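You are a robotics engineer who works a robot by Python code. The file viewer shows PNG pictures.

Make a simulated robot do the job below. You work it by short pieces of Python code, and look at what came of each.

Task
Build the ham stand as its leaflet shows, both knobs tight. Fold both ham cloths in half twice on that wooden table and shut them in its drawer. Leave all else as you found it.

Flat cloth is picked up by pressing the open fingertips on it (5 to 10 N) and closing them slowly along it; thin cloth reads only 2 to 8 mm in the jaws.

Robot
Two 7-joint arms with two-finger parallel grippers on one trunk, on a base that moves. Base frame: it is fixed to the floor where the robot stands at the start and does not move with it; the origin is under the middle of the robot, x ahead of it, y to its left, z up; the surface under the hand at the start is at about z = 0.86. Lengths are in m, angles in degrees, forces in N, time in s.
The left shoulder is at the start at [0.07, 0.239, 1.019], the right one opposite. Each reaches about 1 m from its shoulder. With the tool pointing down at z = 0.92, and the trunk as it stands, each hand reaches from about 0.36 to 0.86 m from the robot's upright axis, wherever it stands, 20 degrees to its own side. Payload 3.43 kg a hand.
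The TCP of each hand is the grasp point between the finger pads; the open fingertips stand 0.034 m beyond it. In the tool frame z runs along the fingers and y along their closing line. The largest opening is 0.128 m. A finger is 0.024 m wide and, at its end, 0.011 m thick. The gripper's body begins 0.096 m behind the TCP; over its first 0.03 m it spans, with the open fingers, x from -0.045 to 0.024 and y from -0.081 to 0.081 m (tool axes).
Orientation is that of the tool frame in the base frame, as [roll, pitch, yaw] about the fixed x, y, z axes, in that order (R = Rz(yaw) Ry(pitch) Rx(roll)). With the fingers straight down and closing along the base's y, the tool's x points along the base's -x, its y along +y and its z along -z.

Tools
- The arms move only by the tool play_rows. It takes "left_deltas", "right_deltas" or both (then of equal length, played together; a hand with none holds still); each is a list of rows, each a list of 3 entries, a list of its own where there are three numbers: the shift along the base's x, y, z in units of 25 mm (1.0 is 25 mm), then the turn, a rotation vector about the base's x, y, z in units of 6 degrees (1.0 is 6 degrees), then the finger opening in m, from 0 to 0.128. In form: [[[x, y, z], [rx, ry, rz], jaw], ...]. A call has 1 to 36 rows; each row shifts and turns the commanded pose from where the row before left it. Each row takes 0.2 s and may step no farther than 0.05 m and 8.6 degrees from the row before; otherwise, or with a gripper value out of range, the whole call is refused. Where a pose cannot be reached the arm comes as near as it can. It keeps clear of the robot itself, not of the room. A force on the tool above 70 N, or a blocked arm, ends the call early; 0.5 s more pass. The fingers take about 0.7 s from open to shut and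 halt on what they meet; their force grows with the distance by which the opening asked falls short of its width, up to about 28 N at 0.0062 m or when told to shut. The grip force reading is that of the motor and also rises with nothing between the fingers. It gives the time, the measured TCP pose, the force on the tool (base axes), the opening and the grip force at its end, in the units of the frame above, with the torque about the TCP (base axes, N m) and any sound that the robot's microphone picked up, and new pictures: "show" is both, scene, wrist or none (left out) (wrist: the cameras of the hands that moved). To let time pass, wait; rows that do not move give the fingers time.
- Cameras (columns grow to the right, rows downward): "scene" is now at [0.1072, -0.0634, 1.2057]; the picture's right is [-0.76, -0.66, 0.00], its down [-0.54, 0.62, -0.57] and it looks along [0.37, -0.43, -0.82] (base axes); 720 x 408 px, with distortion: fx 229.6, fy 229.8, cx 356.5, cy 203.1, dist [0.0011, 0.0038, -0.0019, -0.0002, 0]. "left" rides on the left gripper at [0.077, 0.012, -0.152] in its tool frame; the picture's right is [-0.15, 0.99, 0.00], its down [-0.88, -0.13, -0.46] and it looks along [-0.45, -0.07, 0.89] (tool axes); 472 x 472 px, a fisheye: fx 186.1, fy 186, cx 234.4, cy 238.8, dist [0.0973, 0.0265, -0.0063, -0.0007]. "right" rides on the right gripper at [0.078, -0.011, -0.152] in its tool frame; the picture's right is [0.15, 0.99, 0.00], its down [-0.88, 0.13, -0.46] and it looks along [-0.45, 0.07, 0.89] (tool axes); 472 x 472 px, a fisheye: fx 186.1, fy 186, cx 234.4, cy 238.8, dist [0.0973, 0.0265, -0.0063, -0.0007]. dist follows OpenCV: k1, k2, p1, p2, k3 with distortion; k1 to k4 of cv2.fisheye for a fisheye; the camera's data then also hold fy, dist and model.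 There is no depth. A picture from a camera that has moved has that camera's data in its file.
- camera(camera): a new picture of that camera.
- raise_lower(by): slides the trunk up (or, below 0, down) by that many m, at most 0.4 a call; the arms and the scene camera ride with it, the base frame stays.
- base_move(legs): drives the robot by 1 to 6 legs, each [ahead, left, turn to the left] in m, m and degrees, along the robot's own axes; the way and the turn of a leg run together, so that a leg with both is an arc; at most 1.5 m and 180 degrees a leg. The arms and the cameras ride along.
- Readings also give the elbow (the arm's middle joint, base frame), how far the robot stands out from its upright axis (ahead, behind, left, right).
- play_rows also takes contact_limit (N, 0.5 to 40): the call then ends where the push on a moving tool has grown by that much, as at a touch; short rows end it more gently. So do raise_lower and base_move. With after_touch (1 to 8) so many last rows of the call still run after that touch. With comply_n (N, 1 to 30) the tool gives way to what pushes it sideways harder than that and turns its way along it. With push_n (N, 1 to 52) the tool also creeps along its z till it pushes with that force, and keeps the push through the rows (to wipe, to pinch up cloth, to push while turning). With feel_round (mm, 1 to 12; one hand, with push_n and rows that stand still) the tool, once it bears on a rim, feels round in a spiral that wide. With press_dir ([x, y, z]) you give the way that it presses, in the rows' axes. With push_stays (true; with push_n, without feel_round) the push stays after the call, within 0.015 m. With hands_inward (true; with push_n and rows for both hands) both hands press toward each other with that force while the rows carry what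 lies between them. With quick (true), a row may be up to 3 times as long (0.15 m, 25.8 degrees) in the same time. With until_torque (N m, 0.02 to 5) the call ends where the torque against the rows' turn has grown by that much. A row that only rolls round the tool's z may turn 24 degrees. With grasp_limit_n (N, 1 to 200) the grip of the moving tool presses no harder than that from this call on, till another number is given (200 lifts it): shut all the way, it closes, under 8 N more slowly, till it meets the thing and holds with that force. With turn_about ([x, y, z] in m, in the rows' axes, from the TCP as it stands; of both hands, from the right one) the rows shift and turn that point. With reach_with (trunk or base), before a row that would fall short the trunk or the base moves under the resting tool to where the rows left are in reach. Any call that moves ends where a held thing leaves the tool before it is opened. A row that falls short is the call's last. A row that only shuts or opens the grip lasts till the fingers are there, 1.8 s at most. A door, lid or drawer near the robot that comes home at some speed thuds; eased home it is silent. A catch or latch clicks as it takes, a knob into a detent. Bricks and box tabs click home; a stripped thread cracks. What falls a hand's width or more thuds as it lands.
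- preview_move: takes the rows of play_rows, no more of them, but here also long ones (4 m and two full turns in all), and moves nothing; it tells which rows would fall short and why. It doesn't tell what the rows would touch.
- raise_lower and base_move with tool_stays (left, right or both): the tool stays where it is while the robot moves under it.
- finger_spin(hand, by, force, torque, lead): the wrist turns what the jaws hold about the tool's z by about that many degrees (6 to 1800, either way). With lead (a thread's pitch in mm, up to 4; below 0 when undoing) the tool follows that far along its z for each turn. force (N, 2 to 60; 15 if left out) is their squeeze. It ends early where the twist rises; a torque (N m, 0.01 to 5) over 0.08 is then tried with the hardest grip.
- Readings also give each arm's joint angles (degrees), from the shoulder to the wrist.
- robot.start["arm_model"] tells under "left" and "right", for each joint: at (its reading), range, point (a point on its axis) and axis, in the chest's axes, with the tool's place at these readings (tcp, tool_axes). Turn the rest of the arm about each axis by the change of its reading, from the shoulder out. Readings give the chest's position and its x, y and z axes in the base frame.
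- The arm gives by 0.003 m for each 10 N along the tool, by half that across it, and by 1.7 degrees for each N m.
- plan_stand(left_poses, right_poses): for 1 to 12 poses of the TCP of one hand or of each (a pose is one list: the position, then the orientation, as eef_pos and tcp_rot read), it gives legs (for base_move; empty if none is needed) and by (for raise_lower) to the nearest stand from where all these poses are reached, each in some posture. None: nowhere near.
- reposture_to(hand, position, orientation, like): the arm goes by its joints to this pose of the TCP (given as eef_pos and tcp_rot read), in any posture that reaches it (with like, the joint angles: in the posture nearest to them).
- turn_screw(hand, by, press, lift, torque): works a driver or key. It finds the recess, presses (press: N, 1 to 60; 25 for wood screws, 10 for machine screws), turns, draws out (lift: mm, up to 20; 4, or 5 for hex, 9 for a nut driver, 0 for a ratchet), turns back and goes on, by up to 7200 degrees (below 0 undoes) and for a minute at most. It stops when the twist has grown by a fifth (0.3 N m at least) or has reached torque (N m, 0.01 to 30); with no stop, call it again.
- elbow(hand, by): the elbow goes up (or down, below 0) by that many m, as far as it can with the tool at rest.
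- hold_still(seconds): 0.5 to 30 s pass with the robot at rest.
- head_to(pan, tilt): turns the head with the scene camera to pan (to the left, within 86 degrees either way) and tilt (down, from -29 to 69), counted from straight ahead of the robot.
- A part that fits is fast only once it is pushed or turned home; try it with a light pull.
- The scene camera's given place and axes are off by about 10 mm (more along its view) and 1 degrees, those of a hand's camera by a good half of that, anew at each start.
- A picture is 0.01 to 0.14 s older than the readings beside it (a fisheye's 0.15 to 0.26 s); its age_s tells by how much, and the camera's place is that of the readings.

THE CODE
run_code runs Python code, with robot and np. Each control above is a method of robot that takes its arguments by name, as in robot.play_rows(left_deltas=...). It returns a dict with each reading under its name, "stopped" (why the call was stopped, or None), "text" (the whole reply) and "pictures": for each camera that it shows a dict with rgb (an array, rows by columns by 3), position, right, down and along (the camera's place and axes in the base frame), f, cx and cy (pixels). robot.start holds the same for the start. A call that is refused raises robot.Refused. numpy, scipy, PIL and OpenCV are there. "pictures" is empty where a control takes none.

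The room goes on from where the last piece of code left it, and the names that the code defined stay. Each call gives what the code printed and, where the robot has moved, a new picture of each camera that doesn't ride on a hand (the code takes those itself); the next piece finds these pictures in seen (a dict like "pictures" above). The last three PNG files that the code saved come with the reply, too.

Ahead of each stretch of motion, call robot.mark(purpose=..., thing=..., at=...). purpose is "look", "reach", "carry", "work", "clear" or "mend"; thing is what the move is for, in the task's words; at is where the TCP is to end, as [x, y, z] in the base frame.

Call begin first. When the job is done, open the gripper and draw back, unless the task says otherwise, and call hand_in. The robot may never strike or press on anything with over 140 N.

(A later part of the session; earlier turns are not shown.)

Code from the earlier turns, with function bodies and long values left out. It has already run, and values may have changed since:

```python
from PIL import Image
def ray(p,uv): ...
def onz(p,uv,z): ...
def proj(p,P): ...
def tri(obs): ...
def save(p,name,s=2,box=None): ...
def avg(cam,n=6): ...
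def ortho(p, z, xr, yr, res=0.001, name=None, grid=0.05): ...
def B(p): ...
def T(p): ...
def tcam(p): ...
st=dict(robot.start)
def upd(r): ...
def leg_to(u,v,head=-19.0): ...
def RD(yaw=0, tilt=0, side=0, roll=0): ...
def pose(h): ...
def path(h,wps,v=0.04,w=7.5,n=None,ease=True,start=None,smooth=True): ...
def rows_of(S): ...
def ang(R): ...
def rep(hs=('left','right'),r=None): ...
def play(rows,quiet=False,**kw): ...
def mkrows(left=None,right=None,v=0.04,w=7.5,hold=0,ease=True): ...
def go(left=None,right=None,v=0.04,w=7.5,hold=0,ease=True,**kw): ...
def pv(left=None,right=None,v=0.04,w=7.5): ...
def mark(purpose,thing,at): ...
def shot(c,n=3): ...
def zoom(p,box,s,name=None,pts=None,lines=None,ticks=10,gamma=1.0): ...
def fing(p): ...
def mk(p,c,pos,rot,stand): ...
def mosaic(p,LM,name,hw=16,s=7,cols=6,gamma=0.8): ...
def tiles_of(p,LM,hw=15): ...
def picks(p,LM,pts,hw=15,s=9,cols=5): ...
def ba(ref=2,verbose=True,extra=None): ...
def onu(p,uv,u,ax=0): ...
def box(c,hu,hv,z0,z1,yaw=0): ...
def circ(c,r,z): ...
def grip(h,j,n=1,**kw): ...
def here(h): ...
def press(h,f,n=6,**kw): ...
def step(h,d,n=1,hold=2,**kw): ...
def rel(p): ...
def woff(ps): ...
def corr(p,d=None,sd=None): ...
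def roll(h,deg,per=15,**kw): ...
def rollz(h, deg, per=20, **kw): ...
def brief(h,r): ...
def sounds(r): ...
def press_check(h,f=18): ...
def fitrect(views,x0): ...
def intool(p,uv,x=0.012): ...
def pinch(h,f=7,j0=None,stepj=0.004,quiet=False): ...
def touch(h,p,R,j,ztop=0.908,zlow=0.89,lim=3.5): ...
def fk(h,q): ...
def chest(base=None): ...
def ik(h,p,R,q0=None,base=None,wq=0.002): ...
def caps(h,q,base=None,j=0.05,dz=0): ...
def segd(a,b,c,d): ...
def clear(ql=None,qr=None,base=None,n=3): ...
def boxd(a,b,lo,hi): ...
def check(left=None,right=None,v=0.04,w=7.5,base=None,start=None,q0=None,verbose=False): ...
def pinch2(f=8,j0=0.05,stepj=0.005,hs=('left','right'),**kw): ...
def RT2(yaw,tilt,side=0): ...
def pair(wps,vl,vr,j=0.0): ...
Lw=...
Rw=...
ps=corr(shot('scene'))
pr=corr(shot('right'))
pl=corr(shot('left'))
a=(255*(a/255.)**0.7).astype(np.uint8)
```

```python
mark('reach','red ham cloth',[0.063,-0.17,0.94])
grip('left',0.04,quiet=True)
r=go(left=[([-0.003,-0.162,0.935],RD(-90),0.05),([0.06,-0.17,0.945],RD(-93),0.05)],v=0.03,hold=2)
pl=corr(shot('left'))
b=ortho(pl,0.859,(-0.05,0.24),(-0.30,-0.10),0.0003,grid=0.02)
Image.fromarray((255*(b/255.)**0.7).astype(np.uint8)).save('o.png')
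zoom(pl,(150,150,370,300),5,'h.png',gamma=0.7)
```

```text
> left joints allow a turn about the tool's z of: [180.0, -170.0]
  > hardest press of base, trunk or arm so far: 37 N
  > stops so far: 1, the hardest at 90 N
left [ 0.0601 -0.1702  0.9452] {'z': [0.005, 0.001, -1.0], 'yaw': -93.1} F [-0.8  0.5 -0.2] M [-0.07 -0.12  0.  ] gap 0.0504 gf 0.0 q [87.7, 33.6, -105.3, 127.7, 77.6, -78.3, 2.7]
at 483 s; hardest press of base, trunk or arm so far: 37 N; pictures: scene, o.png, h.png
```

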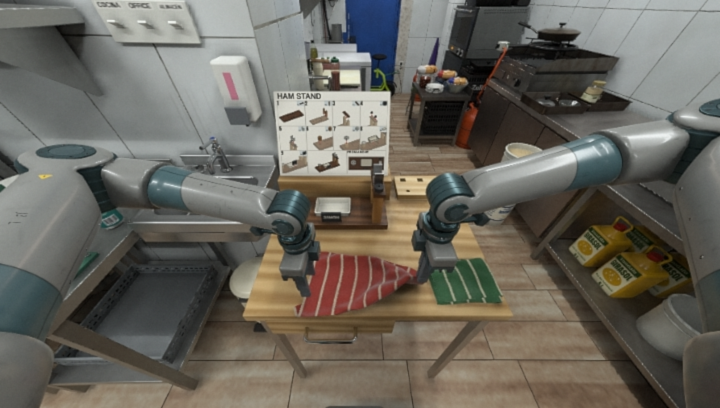

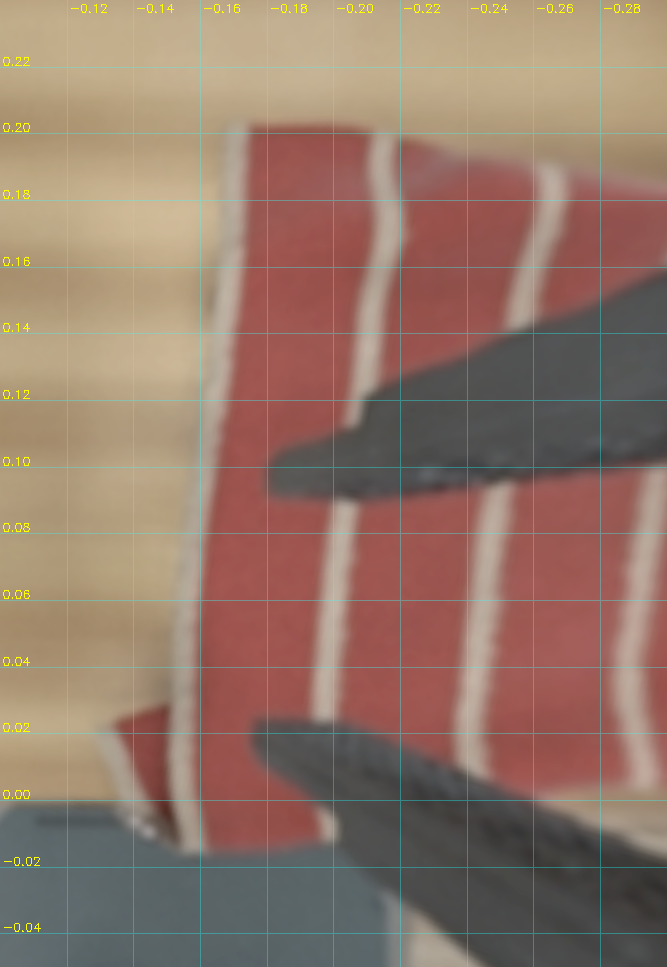

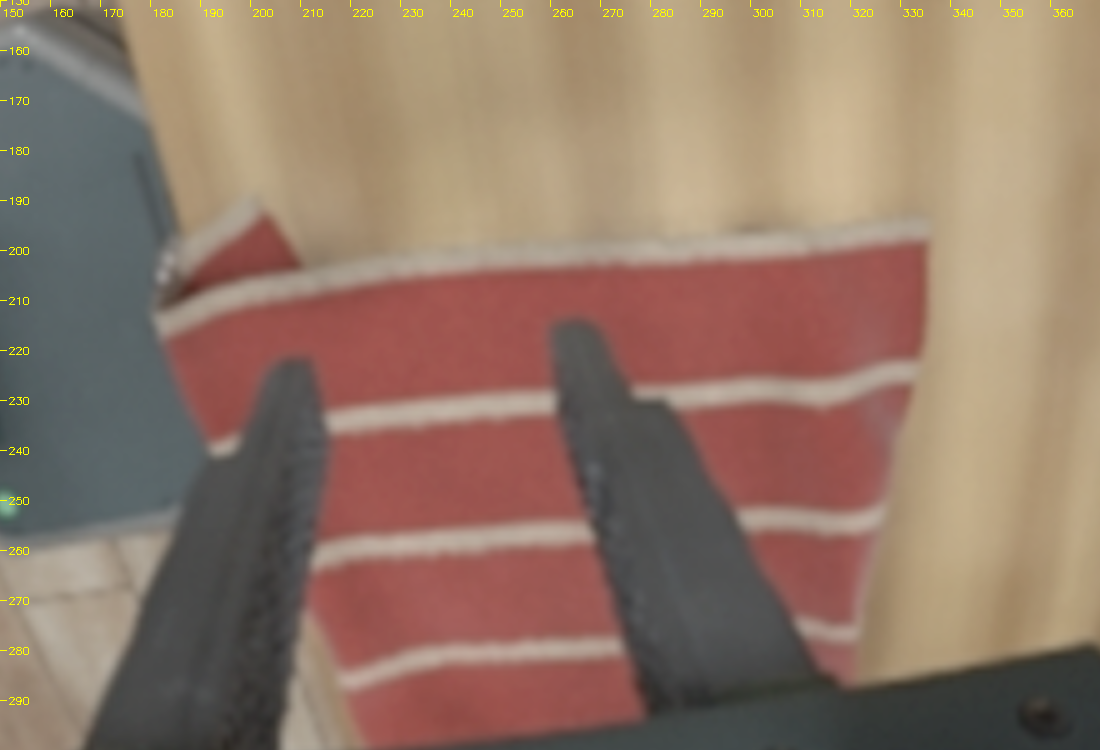

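```python
mark('work','red ham cloth',[0.07,-0.168,0.896])
go(left=[([0.07,-0.168,0.92],RD(-95),0.05),([0.07,-0.168,0.8975],RD(-95),0.05)],v=0.018,hold=1,quiet=True)
r=pinch2(8,0.05,hs=['left'])
mark('work','red ham cloth',[0.05,-0.14,1.06])
Lw=[([0.068,-0.16,0.96],RD(-93),0.0),([0.05,-0.138,1.06],RD(-90,-8),0.0)]
Rw=[([0.055,-0.465,1.0],RD(90),0.0),([0.05,-0.462,1.06],RD(90,-8),0.0)]
e,q=check(Lw,Rw)
if st['left_finger_gap']>0.0018:
    r=go(Lw,Rw,v=0.03,hold=3)
ps=corr(shot('scene'));pr=corr(shot('right')); pl=corr(shot('left'))
Image.fromarray(np.hstack([pl['rgb'],pr['rgb']])).resize((1888,944),Image.BICUBIC).save('h.png')
zoom(ps,(260,200,460,340),6,'z.png',gamma=0.7)
```

```text
> left joints allow a turn about the tool's z of: [180.0, -180.0]
  > hardest press of base, trunk or arm so far: 37 N
  > stops so far: 1, the hardest at 90 N
left [ 0.0696 -0.1678  0.896 ] {'z': [-0.011, -0.006, -1.0], 'yaw': -95.2} F [-2.1  0.   7.4] M [-0.06  0.12  0.01] gap 0.0034 gf 2.6 q [82.8, 33.6, -107.4, 122.9, 73.3, -75.3, -2.8]
6 rows; arms (0.192, 'wrist', 'body', 0) room (0.123, 'left', 'body', 'table', 0) ik err 0 q [ 98.  39. -98. 126. 101. -85.  -4.] [ 108.   40. -111.  127.  104.  -76.   -9.]
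  > left joints allow a turn about the tool's z of: [170.0, -180.0]
  > right joints allow a turn about the tool's z of: [190.0, -160.0]
  > hardest press of base, trunk or arm so far: 37 N
  > stops so far: 1, the hardest at 90 N
left [ 0.0507 -0.1382  1.0569] {'z': [-0.132, 0.008, -0.991], 'yaw': -89.7} F [-0.3  0.5 -0.1] M [-0.1  -0.08 -0.01] gap 0.0025 gf 28.6 q [97.5, 39.2, -97.6, 127.5, 100.3, -85.0, -2.6]
right [ 0.0505 -0.4621  1.06  ] {'z': [-0.134, 0.003, -0.991], 'yaw': 90.0} F [-0.5 -0.1  0.1] M [ 0.04 -0.14 -0.02] gap 0.0022 gf 28.2 q [107.6, 40.3, -109.8, 128.0, 103.4, -76.1, -7.3]
at 494 s; hardest press of base, trunk or arm so far: 37 N; pictures: scene, h.png, z.png
```

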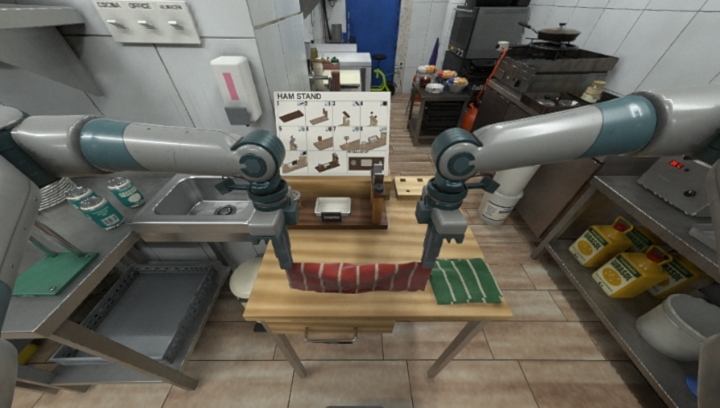

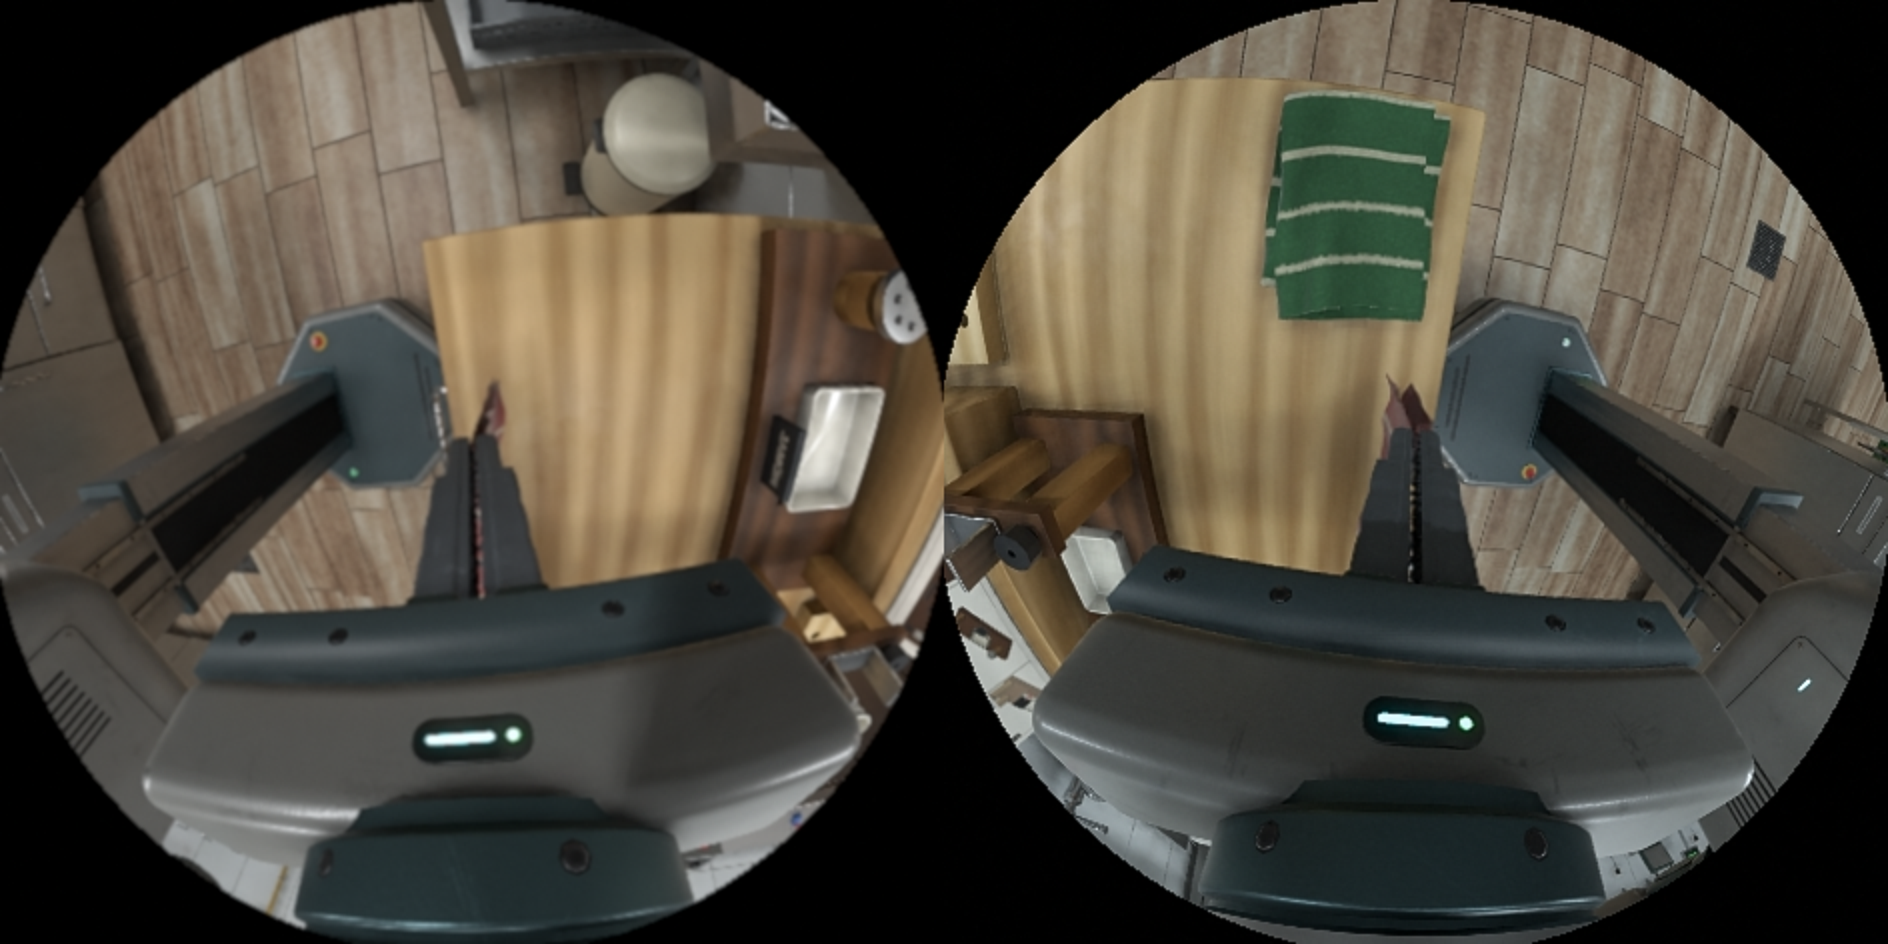

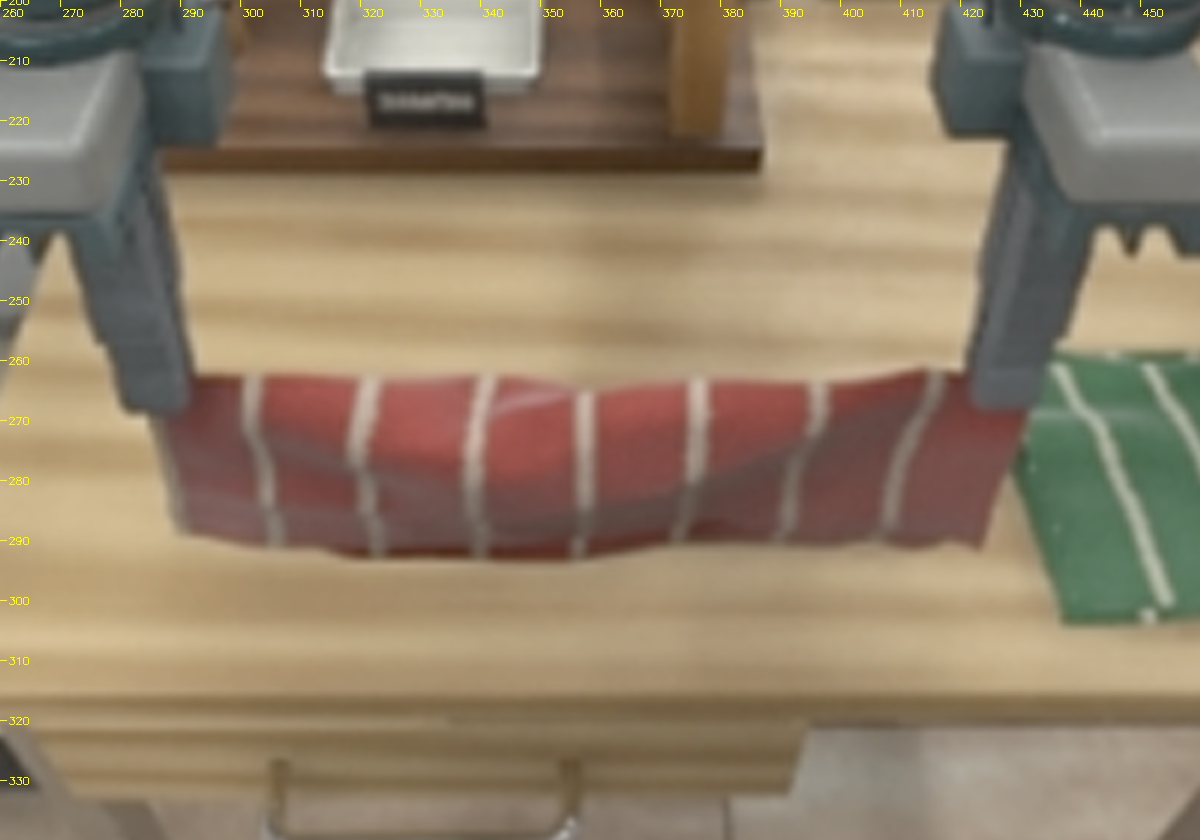

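```python
W=[(-0.005,0,1.045,-18),(-0.025,0,1.01,-23),(-0.025,0,0.96,-25),(0.03,0,0.935,-25),(0.10,0,0.915,-25),(0.168,0,0.906,-25)]
Lw,Rw=pair(W,-0.142,-0.470)
e,q=check(Lw,Rw,v=0.03)
```

```text
13 rows; arms (0.212, 'body', 'body', 7) room (0.03, 'right', 'body', 'post', 13) ik err 0 q [  82.   27. -103.   84.  106.  -87.  -35.] [  88.   29. -113.   85.  111.  -81.  -40.]
at 494 s; hardest press of base, trunk or arm so far: 37 N; pictures: none, as the robot has not moved
```

```python
mark('work','red ham cloth',[0.168,-0.142,0.906])
r=go(Lw,Rw,v=0.025,hold=2)
ps=corr(shot('scene')); pr=corr(shot('right')); pl=corr(shot('left'))
Image.fromarray(np.hstack([pl['rgb'],pr['rgb']])).resize((1888,944),Image.BICUBIC).save('h.png')
a=ortho(ps,0.861,(-0.03,0.25),(-0.56,-0.06),0.0004)
Image.fromarray((255*(a/255.)**0.7).astype(np.uint8)).save('o.png')
```

```text
> left joints allow a turn about the tool's z of: [140.0, -220.0]
  > right joints allow a turn about the tool's z of: [220.0, -130.0]
  > hardest press of base, trunk or arm so far: 37 N
  > stops so far: 1, the hardest at 90 N
left [ 0.1672 -0.1416  0.9051] {'z': [-0.424, -0.005, -0.906], 'yaw': -90.0} F [-1.3  0.2 -0.6] M [-0.01 -0.13  0.03] gap 0.0025 gf 28.1 q [81.8, 27.9, -102.0, 85.5, 105.2, -87.0, -34.3]
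right [ 0.1674 -0.4698  0.9054] {'z': [-0.423, -0.003, -0.906], 'yaw': 89.9} F [-0.3  0.4  0.3] M [-0.07 -0.13  0.03] gap 0.0022 gf 28.5 q [89.0, 28.6, -114.1, 86.3, 111.6, -80.1, -38.6]
at 498 s; hardest press of base, trunk or arm so far: 37 N; pictures: scene, h.png, o.png
```

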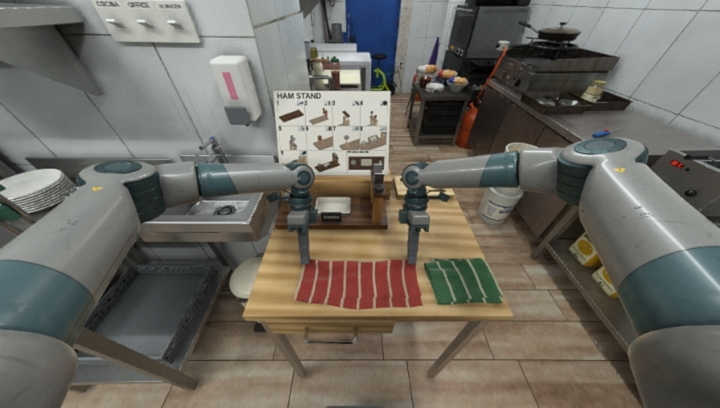

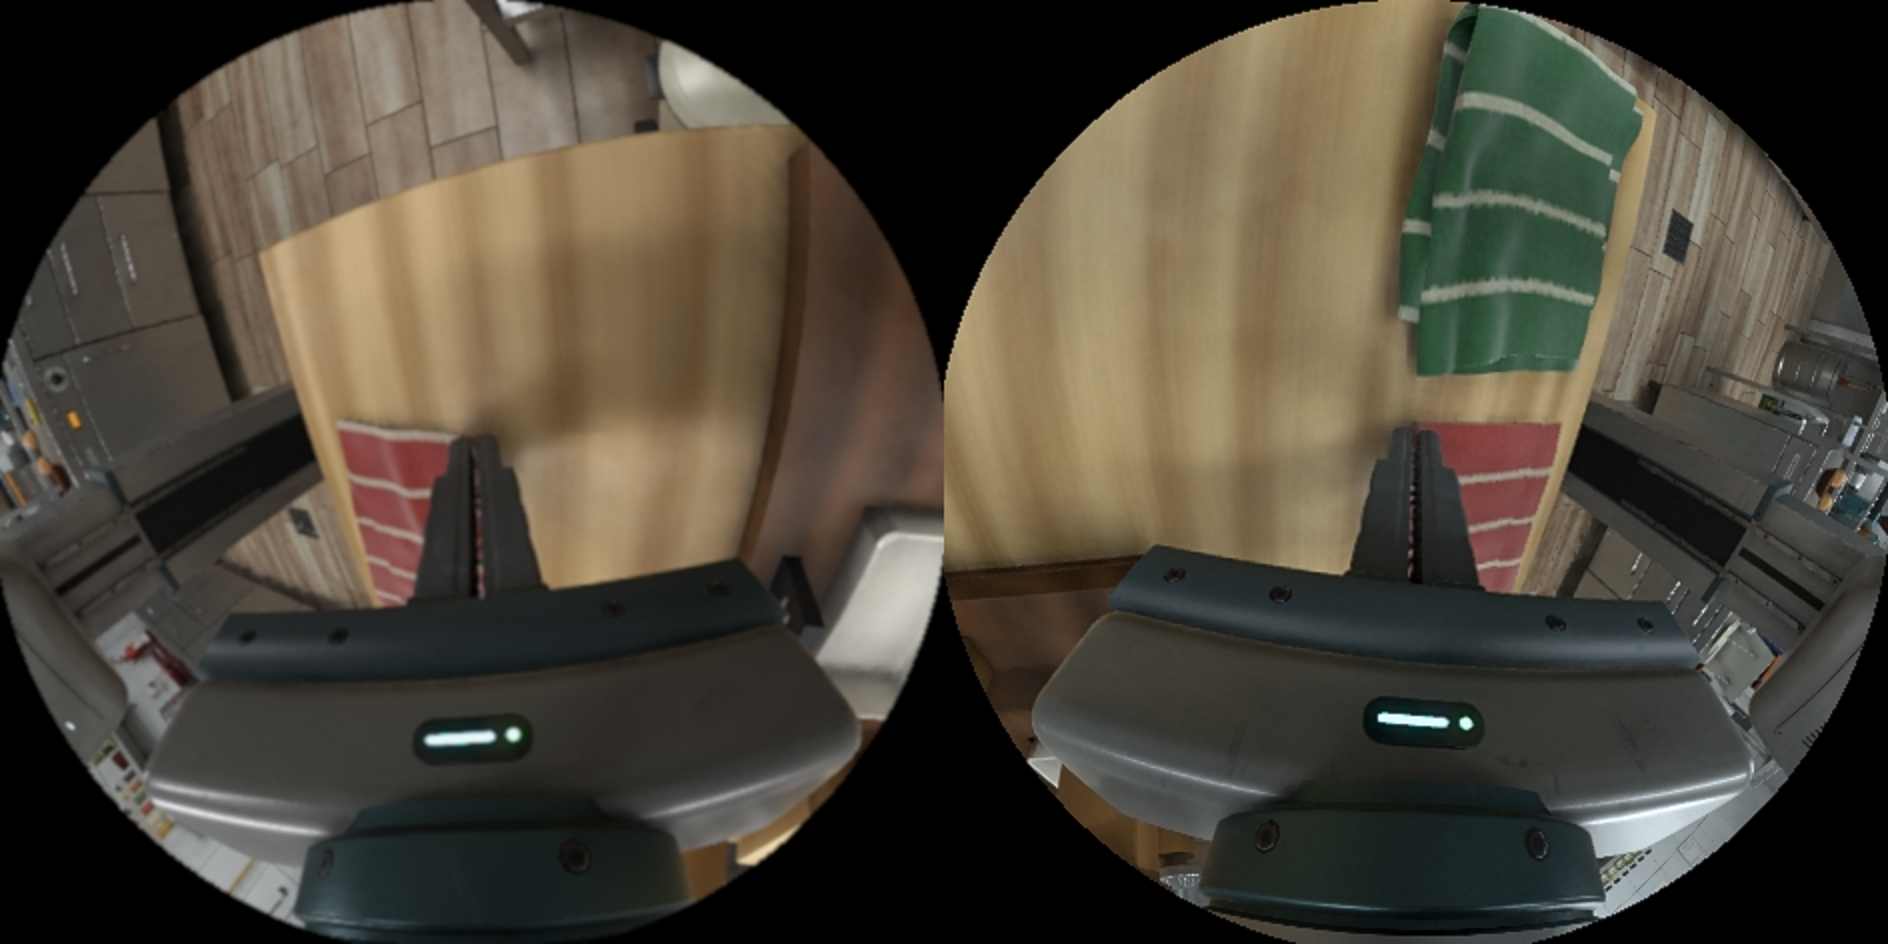

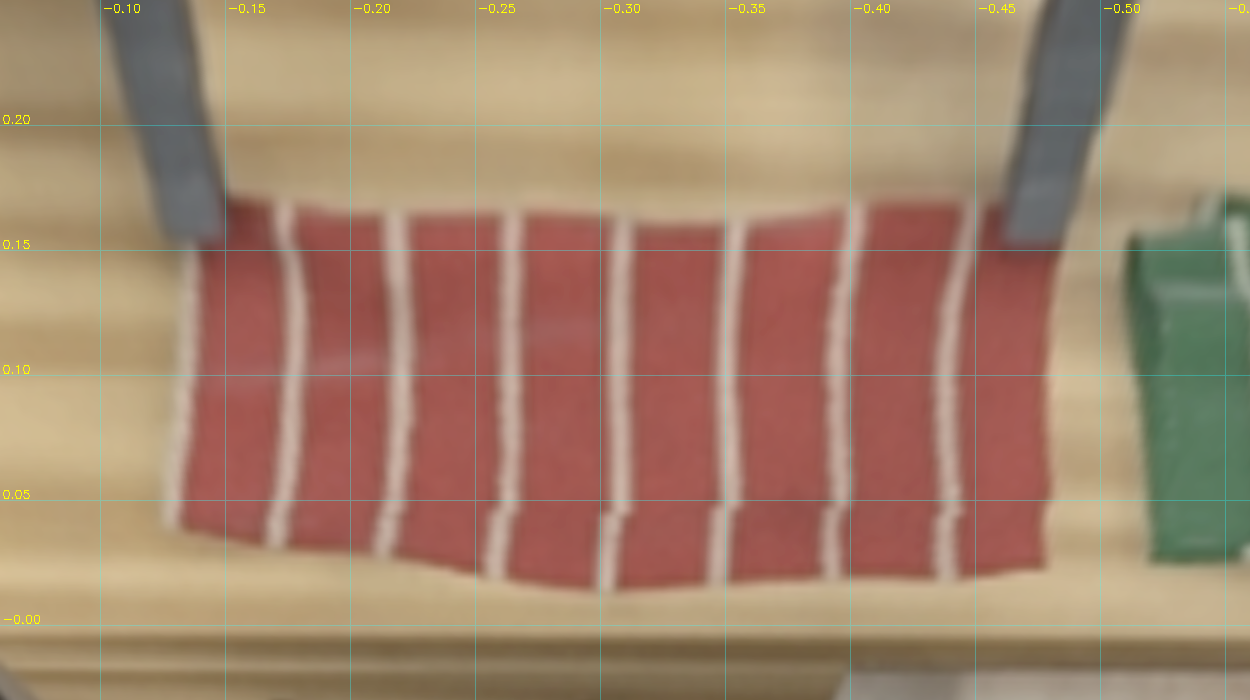

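```python
a=zoom(pr,(220,195,330,305),8,gamma=0.8); b=zoom(pl,(150,195,260,305),8,gamma=0.8)
Image.fromarray(np.hstack([b,a])).save('h.png')
ps=corr(shot('scene',8))
zoom(ps,(285,250,435,320),11,'z.png',gamma=0.8)
```

```text
at 498 s; hardest press of base, trunk or arm so far: 37 N; pictures: h.png, z.png
```

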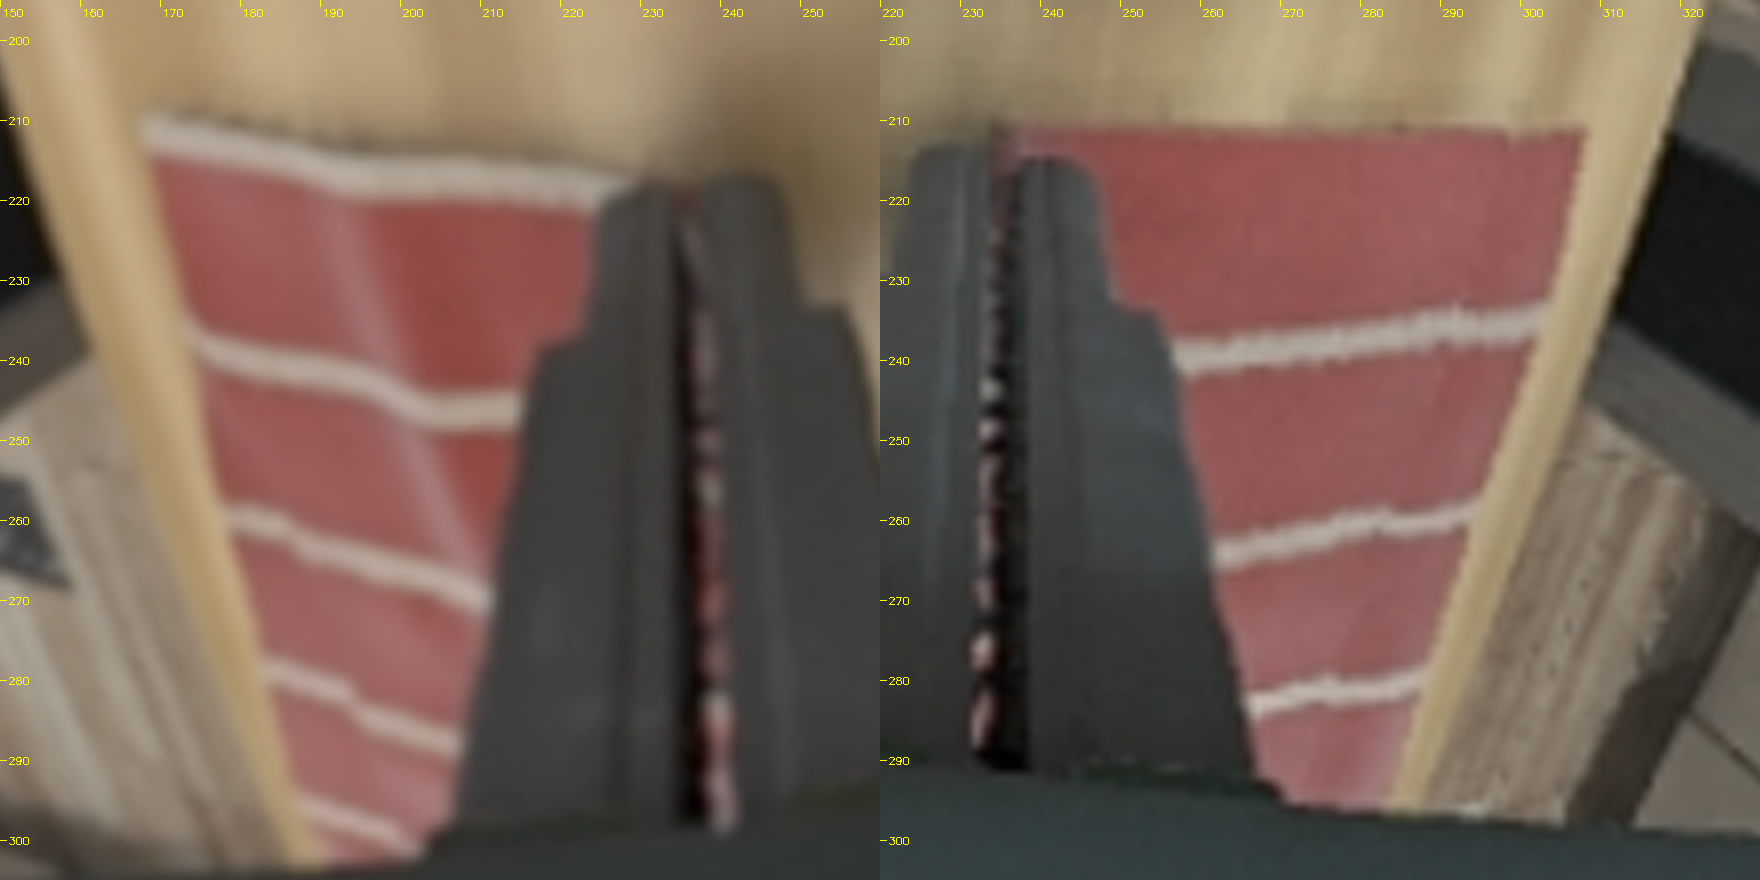

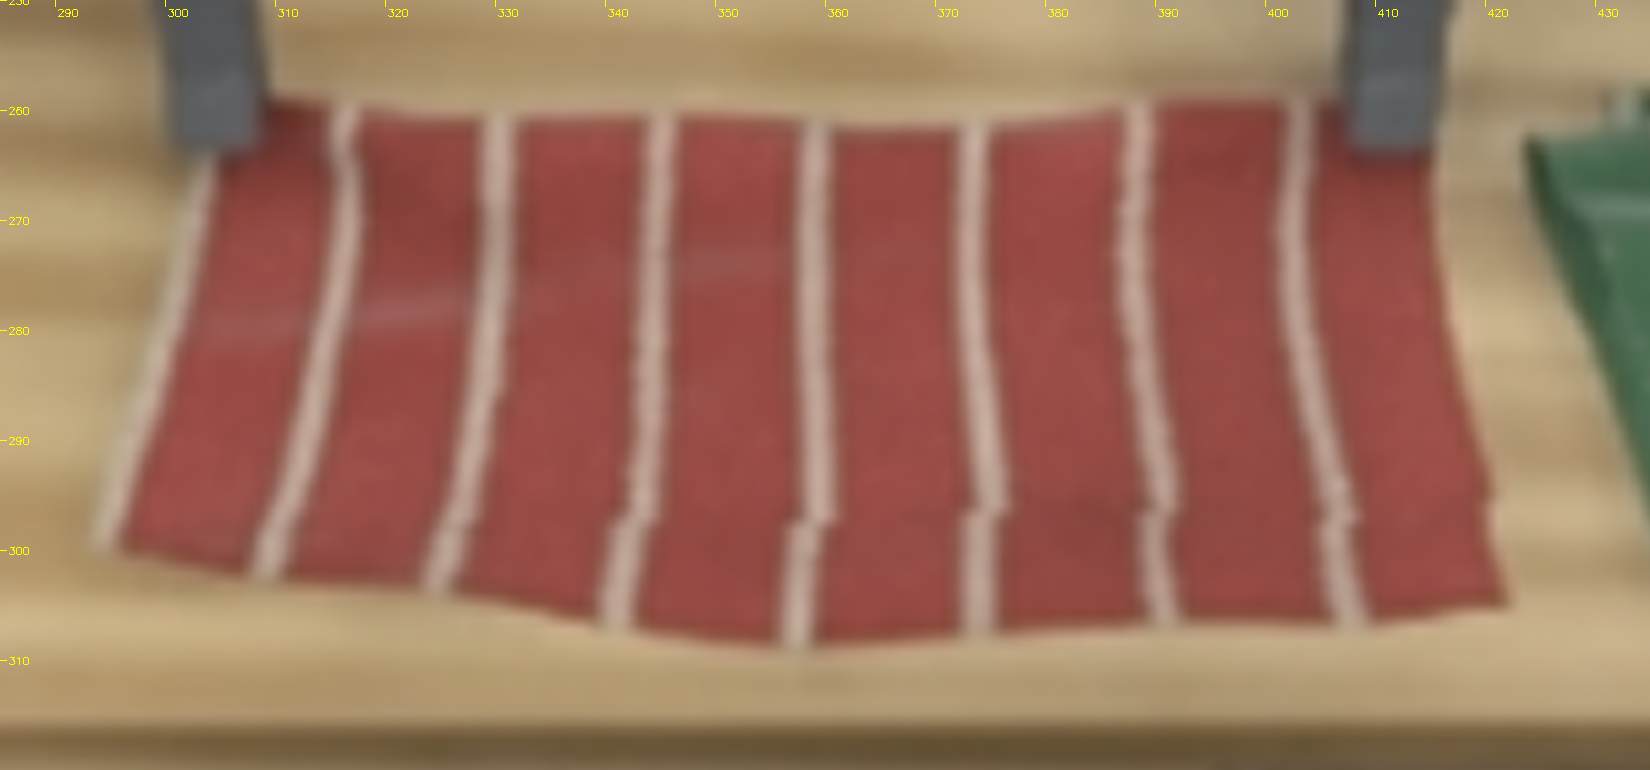

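```python
Lw=[([0.185,-0.142,0.925],RD(-90,-25),0.032),([0.19,-0.15,0.975],RD(-70,-12),0.045)]
Rw=[([0.183,-0.476,0.925],RD(90,-25),0.032),([0.18,-0.51,0.985],RD(70,-12),0.045)]
e,q=check(Lw,Rw)
b=(-0.58,-0.41,0)
for h,p,R in [('left',[0.09,-0.305,0.897],RD(0)),('left',[0.215,-0.14,1.07],RD(-90)),('left',[0.01,-0.14,0.904],RD(-90,50)),('left',[-0.035,-0.22,0.77],RD(-90,45)),('left',[-0.33,-0.22,0.77],RD(-90,45)),('left',[-0.22,-0.14,0.77],RD(-90,25)),
              ('right',[0.10,-0.735,0.875],RD(0,0,60)),('right',[-0.22,-0.31,0.77],RD(90,25)),('right',[-0.22,-0.31,0.77],RD(-90,25))]:
    print(h,p,ik(h,p,R,base=b))
```

```text
5 rows; arms (0.216, 'body', 'body', 5) room (0.031, 'right', 'body', 'post', 0) ik err 0 q [  90.   30. -102.   95.  100.  -83.   -7.] [ 100.   37. -116.   99.  106.  -76.  -14.]
left [0.09, -0.305, 0.897] (array([  82.,   21., -101.,   78.,   86.,  -75.,   59.]), 0.0, 0.0, array([-0.11, -0.04,  1.22]))
left [0.215, -0.14, 1.07] (array([  95.,   22., -100.,   46.,   99.,  -88.,  -66.]), 0.0, 0.0, array([-0.11, -0.04,  1.31]))
left [0.01, -0.14, 0.904] (array([ 60.,  56., -95., 126.,   7., -71.,   0.]), 0.0, 0.0, array([-0.28,  0.17,  1.15]))
left [-0.035, -0.22, 0.77] (array([  52.,   41., -103.,  116.,   -2.,  -74.,   10.]), 0.0, 0.0, array([-0.25,  0.09,  1.06]))
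left [-0.33, -0.22, 0.77] (array([  37.,   35., -134.,  137.,  -32., -112.,   27.]), 0.0, 0.0, array([-0.31,  0.06,  0.98]))
left [-0.22, -0.14, 0.77] (array([  46.,   58., -106.,  136.,    8.,  -76.,    7.]), 0.0, 0.0, array([-0.34,  0.18,  1.1 ]))
right [0.1, -0.735, 0.875] (array([ 65.,  41., -92.,  42., 154., -77., -23.]), 0.0, 0.0, array([-0.2 , -0.91,  1.14]))
right [-0.22, -0.31, 0.77] (array([  59.,   -3., -116.,  111.,   32.,  -96.,   35.]), 0.0, 0.0, array([-0.15, -0.6 ,  1.05]))
right [-0.22, -0.31, 0.77] (array([  83.,  -22., -140.,  111.,   47.,  -71., -116.]), 0.0, 0.0, array([-0.13, -0.47,  1.21]))
at 498 s; hardest press of base, trunk or arm so far: 37 N; pictures: none, as the robot has not moved
```

```python
mark('clear','red ham cloth',[0.19,-0.15,0.975])
play({h:[[[0,0,0],[0,0,0],0.032]] for h in('left','right')},quiet=True)
r=go(Lw,Rw,quiet=True)
mark('reach','red ham cloth',[0.092,-0.305,0.955])
r=upd(robot.base_move(legs=[leg_to(-0.58,-0.41)])); print(r['stopped'],T([*st['robot x, y, heading'][:2],0]),st['robot x, y, heading'])
Lw=[([0.092,-0.305,0.955],RD(0),0.06)]
e,q=check(Lw)
r=go(Lw,hold=2); rep('right')
ps=corr(shot('scene')); pl=corr(shot('left'))
a=ortho(pl,0.861,(-0.02,0.22),(-0.52,-0.08),0.0004,grid=0.02)
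Image.fromarray((255*(a/255.)**0.7).astype(np.uint8)).save('o.png')
Image.fromarray(ps['rgb']).resize((1440,816),Image.BICUBIC).save('s.png')
```

```text
None [-0.5811 -0.4154  0.    ] [-0.3647, -0.2356, -19.1]
11 rows; arms (0.184, 'body', 'body', 7) room (0.151, 'left', 'body', 'post', 11) ik err 0 q [  91.   22. -106.   82.   93.  -75.   60.] [ 100.4   37.3 -115.7   99.9  105.7  -75.8  -13.5]
  > left joints allow a turn about the tool's z of: [230.0, -110.0]
  > hardest press of base, trunk or arm so far: 37 N
  > stops so far: 1, the hardest at 90 N
left [ 0.0908 -0.3048  0.9543] {'z': [-0.002, -0.0, -1.0], 'yaw': 0.1} F [-0.3  0.5 -0.2] M [-0.09 -0.05  0.01] gap 0.0594 gf 0.1 q [90.8, 22.7, -105.4, 83.4, 92.4, -74.9, 60.5]
right [-0.012  -0.6312  0.9851] {'z': [-0.207, 0.003, -0.978], 'yaw': 69.7} F [-0.1 -0.3  0.1] M [ 0.07 -0.04 -0.01] gap 0.0434 gf 0.1 q [100.4, 37.3, -115.7, 99.9, 105.7, -75.8, -13.5]
at 506 s; hardest press of base, trunk or arm so far: 37 N; pictures: scene, o.png, s.png
```

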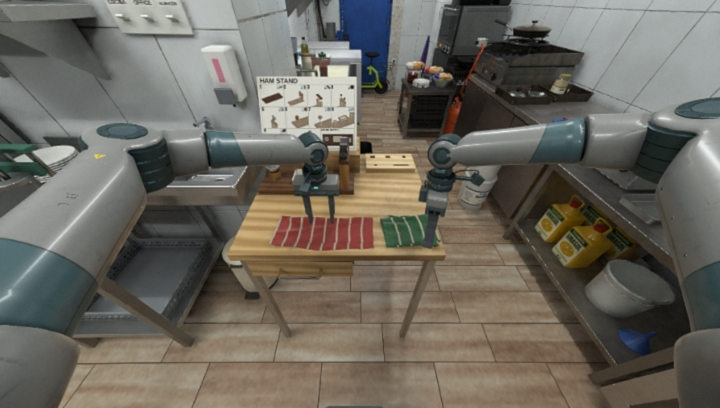

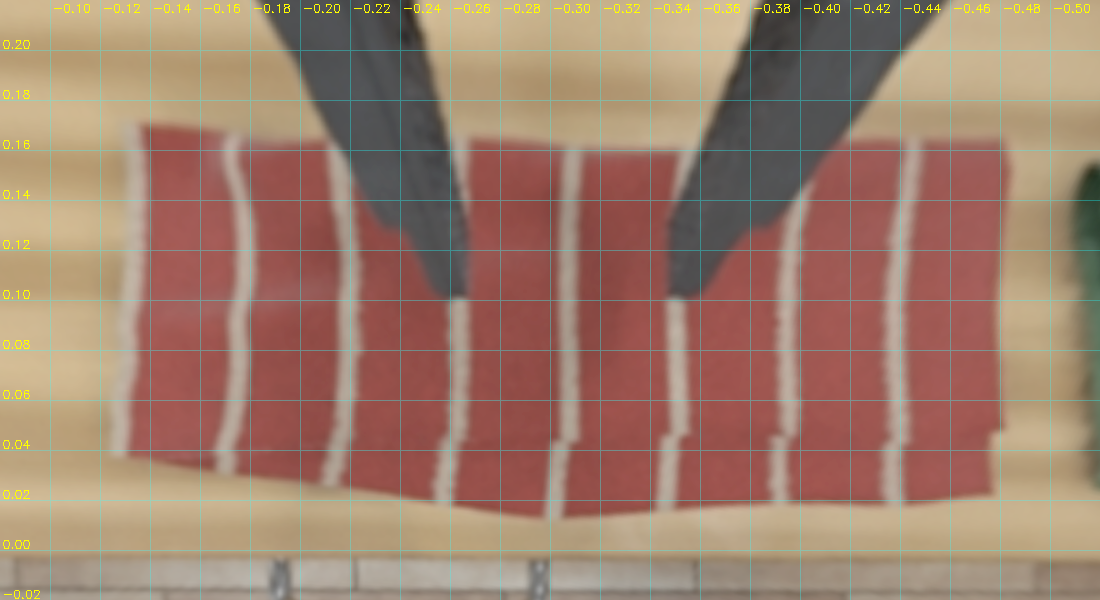

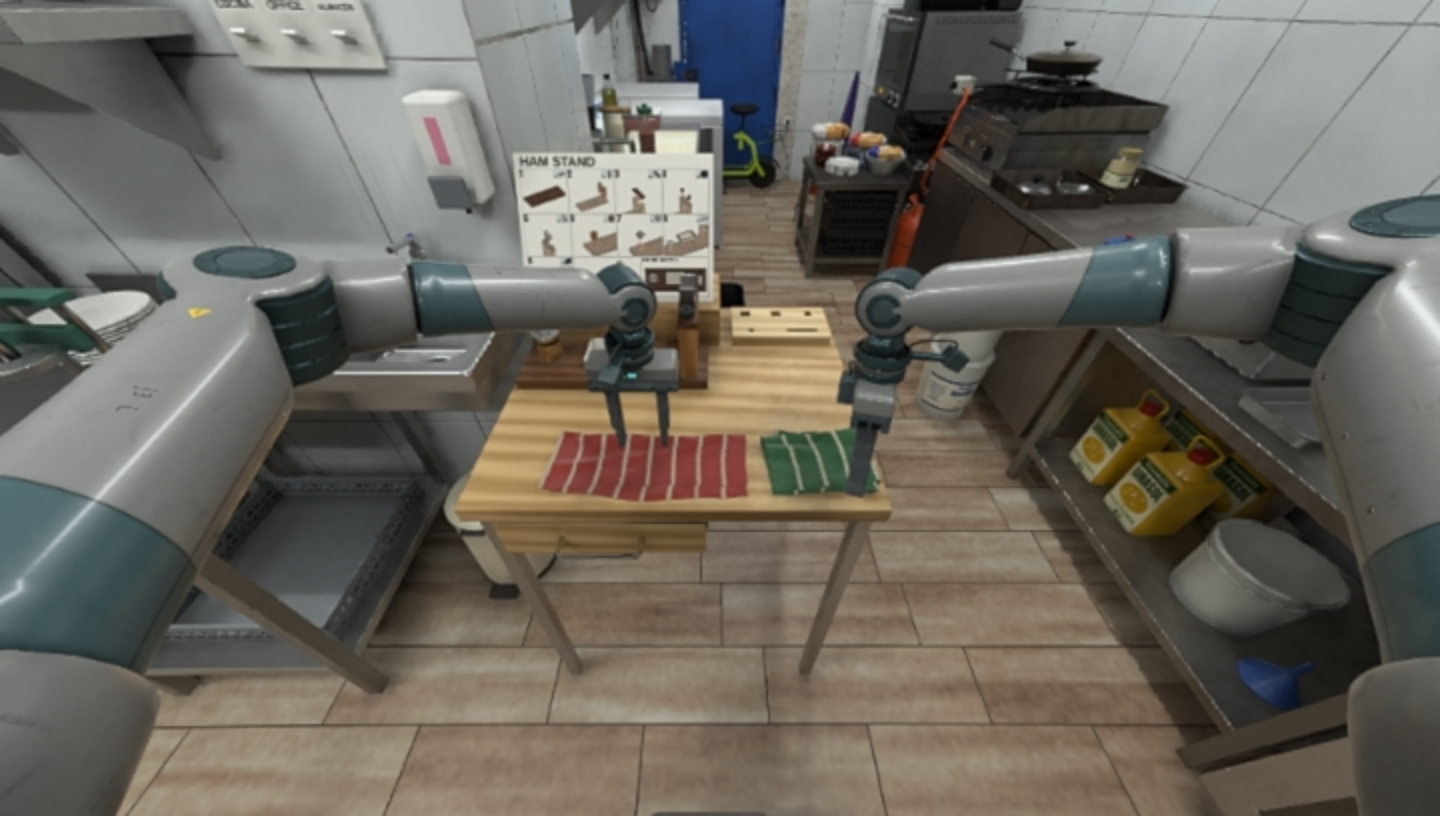

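```python
mark('work','red ham cloth',[0.094,-0.303,0.897])
go(left=[([0.094,-0.303,0.925],RD(0),0.06),([0.094,-0.303,0.8995],RD(0),0.06)],v=0.02,hold=1,quiet=True)
r=pinch2(8,0.06,hs=['left'])
pl=corr(shot('left'))
a=ortho(pl,0.861,(-0.02,0.22),(-0.52,-0.08),0.0004,grid=0.02)
Image.fromarray((255*(a/255.)**0.7).astype(np.uint8)).save('o.png')
```

```text
> left joints allow a turn about the tool's z of: [230.0, -110.0]
  > hardest press of base, trunk or arm so far: 37 N
  > stops so far: 1, the hardest at 90 N
left [ 0.0943 -0.3021  0.896 ] {'z': [0.005, 0.003, -1.0], 'yaw': -0.2} F [0.2 2.2 8.3] M [ 0.   -0.03  0.01] gap 0.0098 gf 27.5 q [85.9, 21.4, -107.2, 79.8, 88.9, -70.9, 59.1]
at 512 s; hardest press of base, trunk or arm so far: 37 N; pictures: scene, o.png
```

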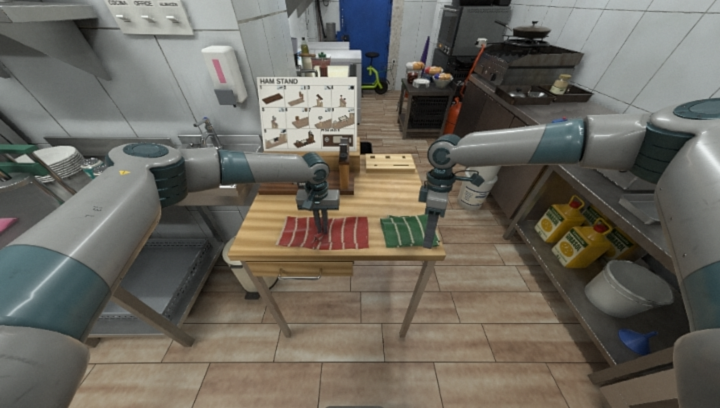

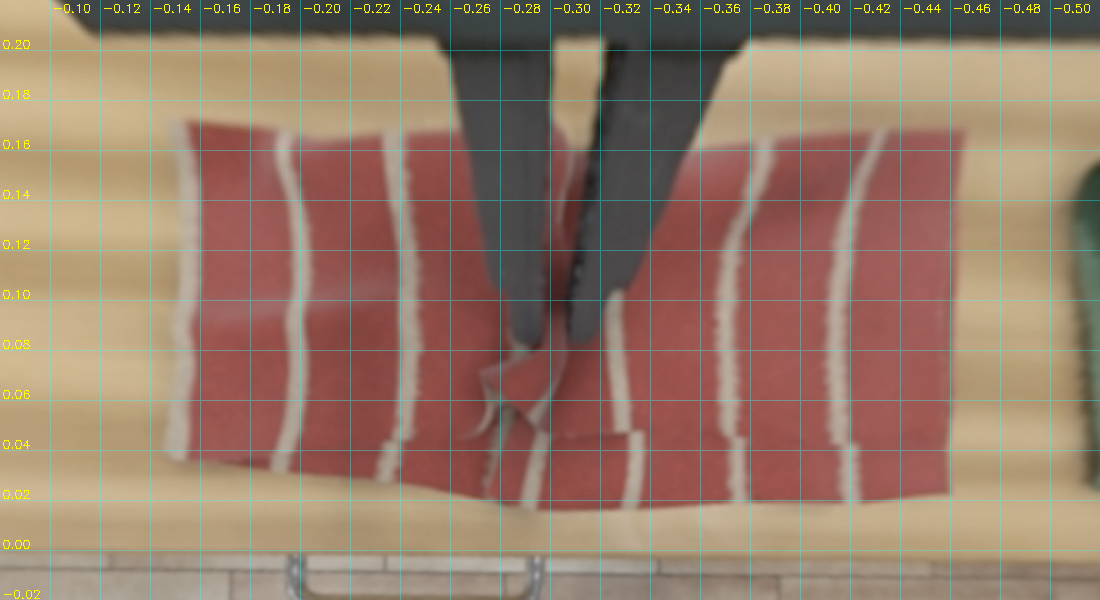

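```python
mark('work','red ham cloth',[0.20,-0.17,1.085])
Lw=[([0.094,-0.303,1.0],RD(0),0.0),([0.10,-0.295,1.07],RD(-8),0.0),([0.20,-0.17,1.085],RD(-90),0.0)]
e,q=check(Lw)
r=go(Lw,v=0.03,hold=3)
ps=corr(shot('scene')); pl=corr(shot('left')); pr=corr(shot('right'))
Image.fromarray(np.hstack([pl['rgb'],pr['rgb']])).resize((1888,944),Image.BICUBIC).save('h.png')
zoom(ps,(240,140,360,250),8,'z.png',gamma=0.7)
```

```text
17 rows; arms (0.188, 'body', 'body', 2) room (0.123, 'left', 'body', 'table', 0) ik err 0 q [ 97.  24. -99.  55.  99. -88. -60.] [ 100.3   37.2 -115.7   99.7  105.6  -75.7  -13.5]
  > left joints allow a turn about the tool's z of: [110.0, -230.0]
  > hardest press of base, trunk or arm so far: 37 N
  > stops so far: 1, the hardest at 90 N
left [ 0.2003 -0.1705  1.0821] {'z': [-0.003, 0.005, -1.0], 'yaw': -89.9} F [-0.3  0.6 -0.4] M [-0.11 -0.08  0.02] gap 0.0034 gf 9.5 q [95.9, 24.5, -96.5, 56.0, 96.5, -89.8, -58.8]
at 516 s; hardest press of base, trunk or arm so far: 37 N; pictures: scene, h.png, z.png
```

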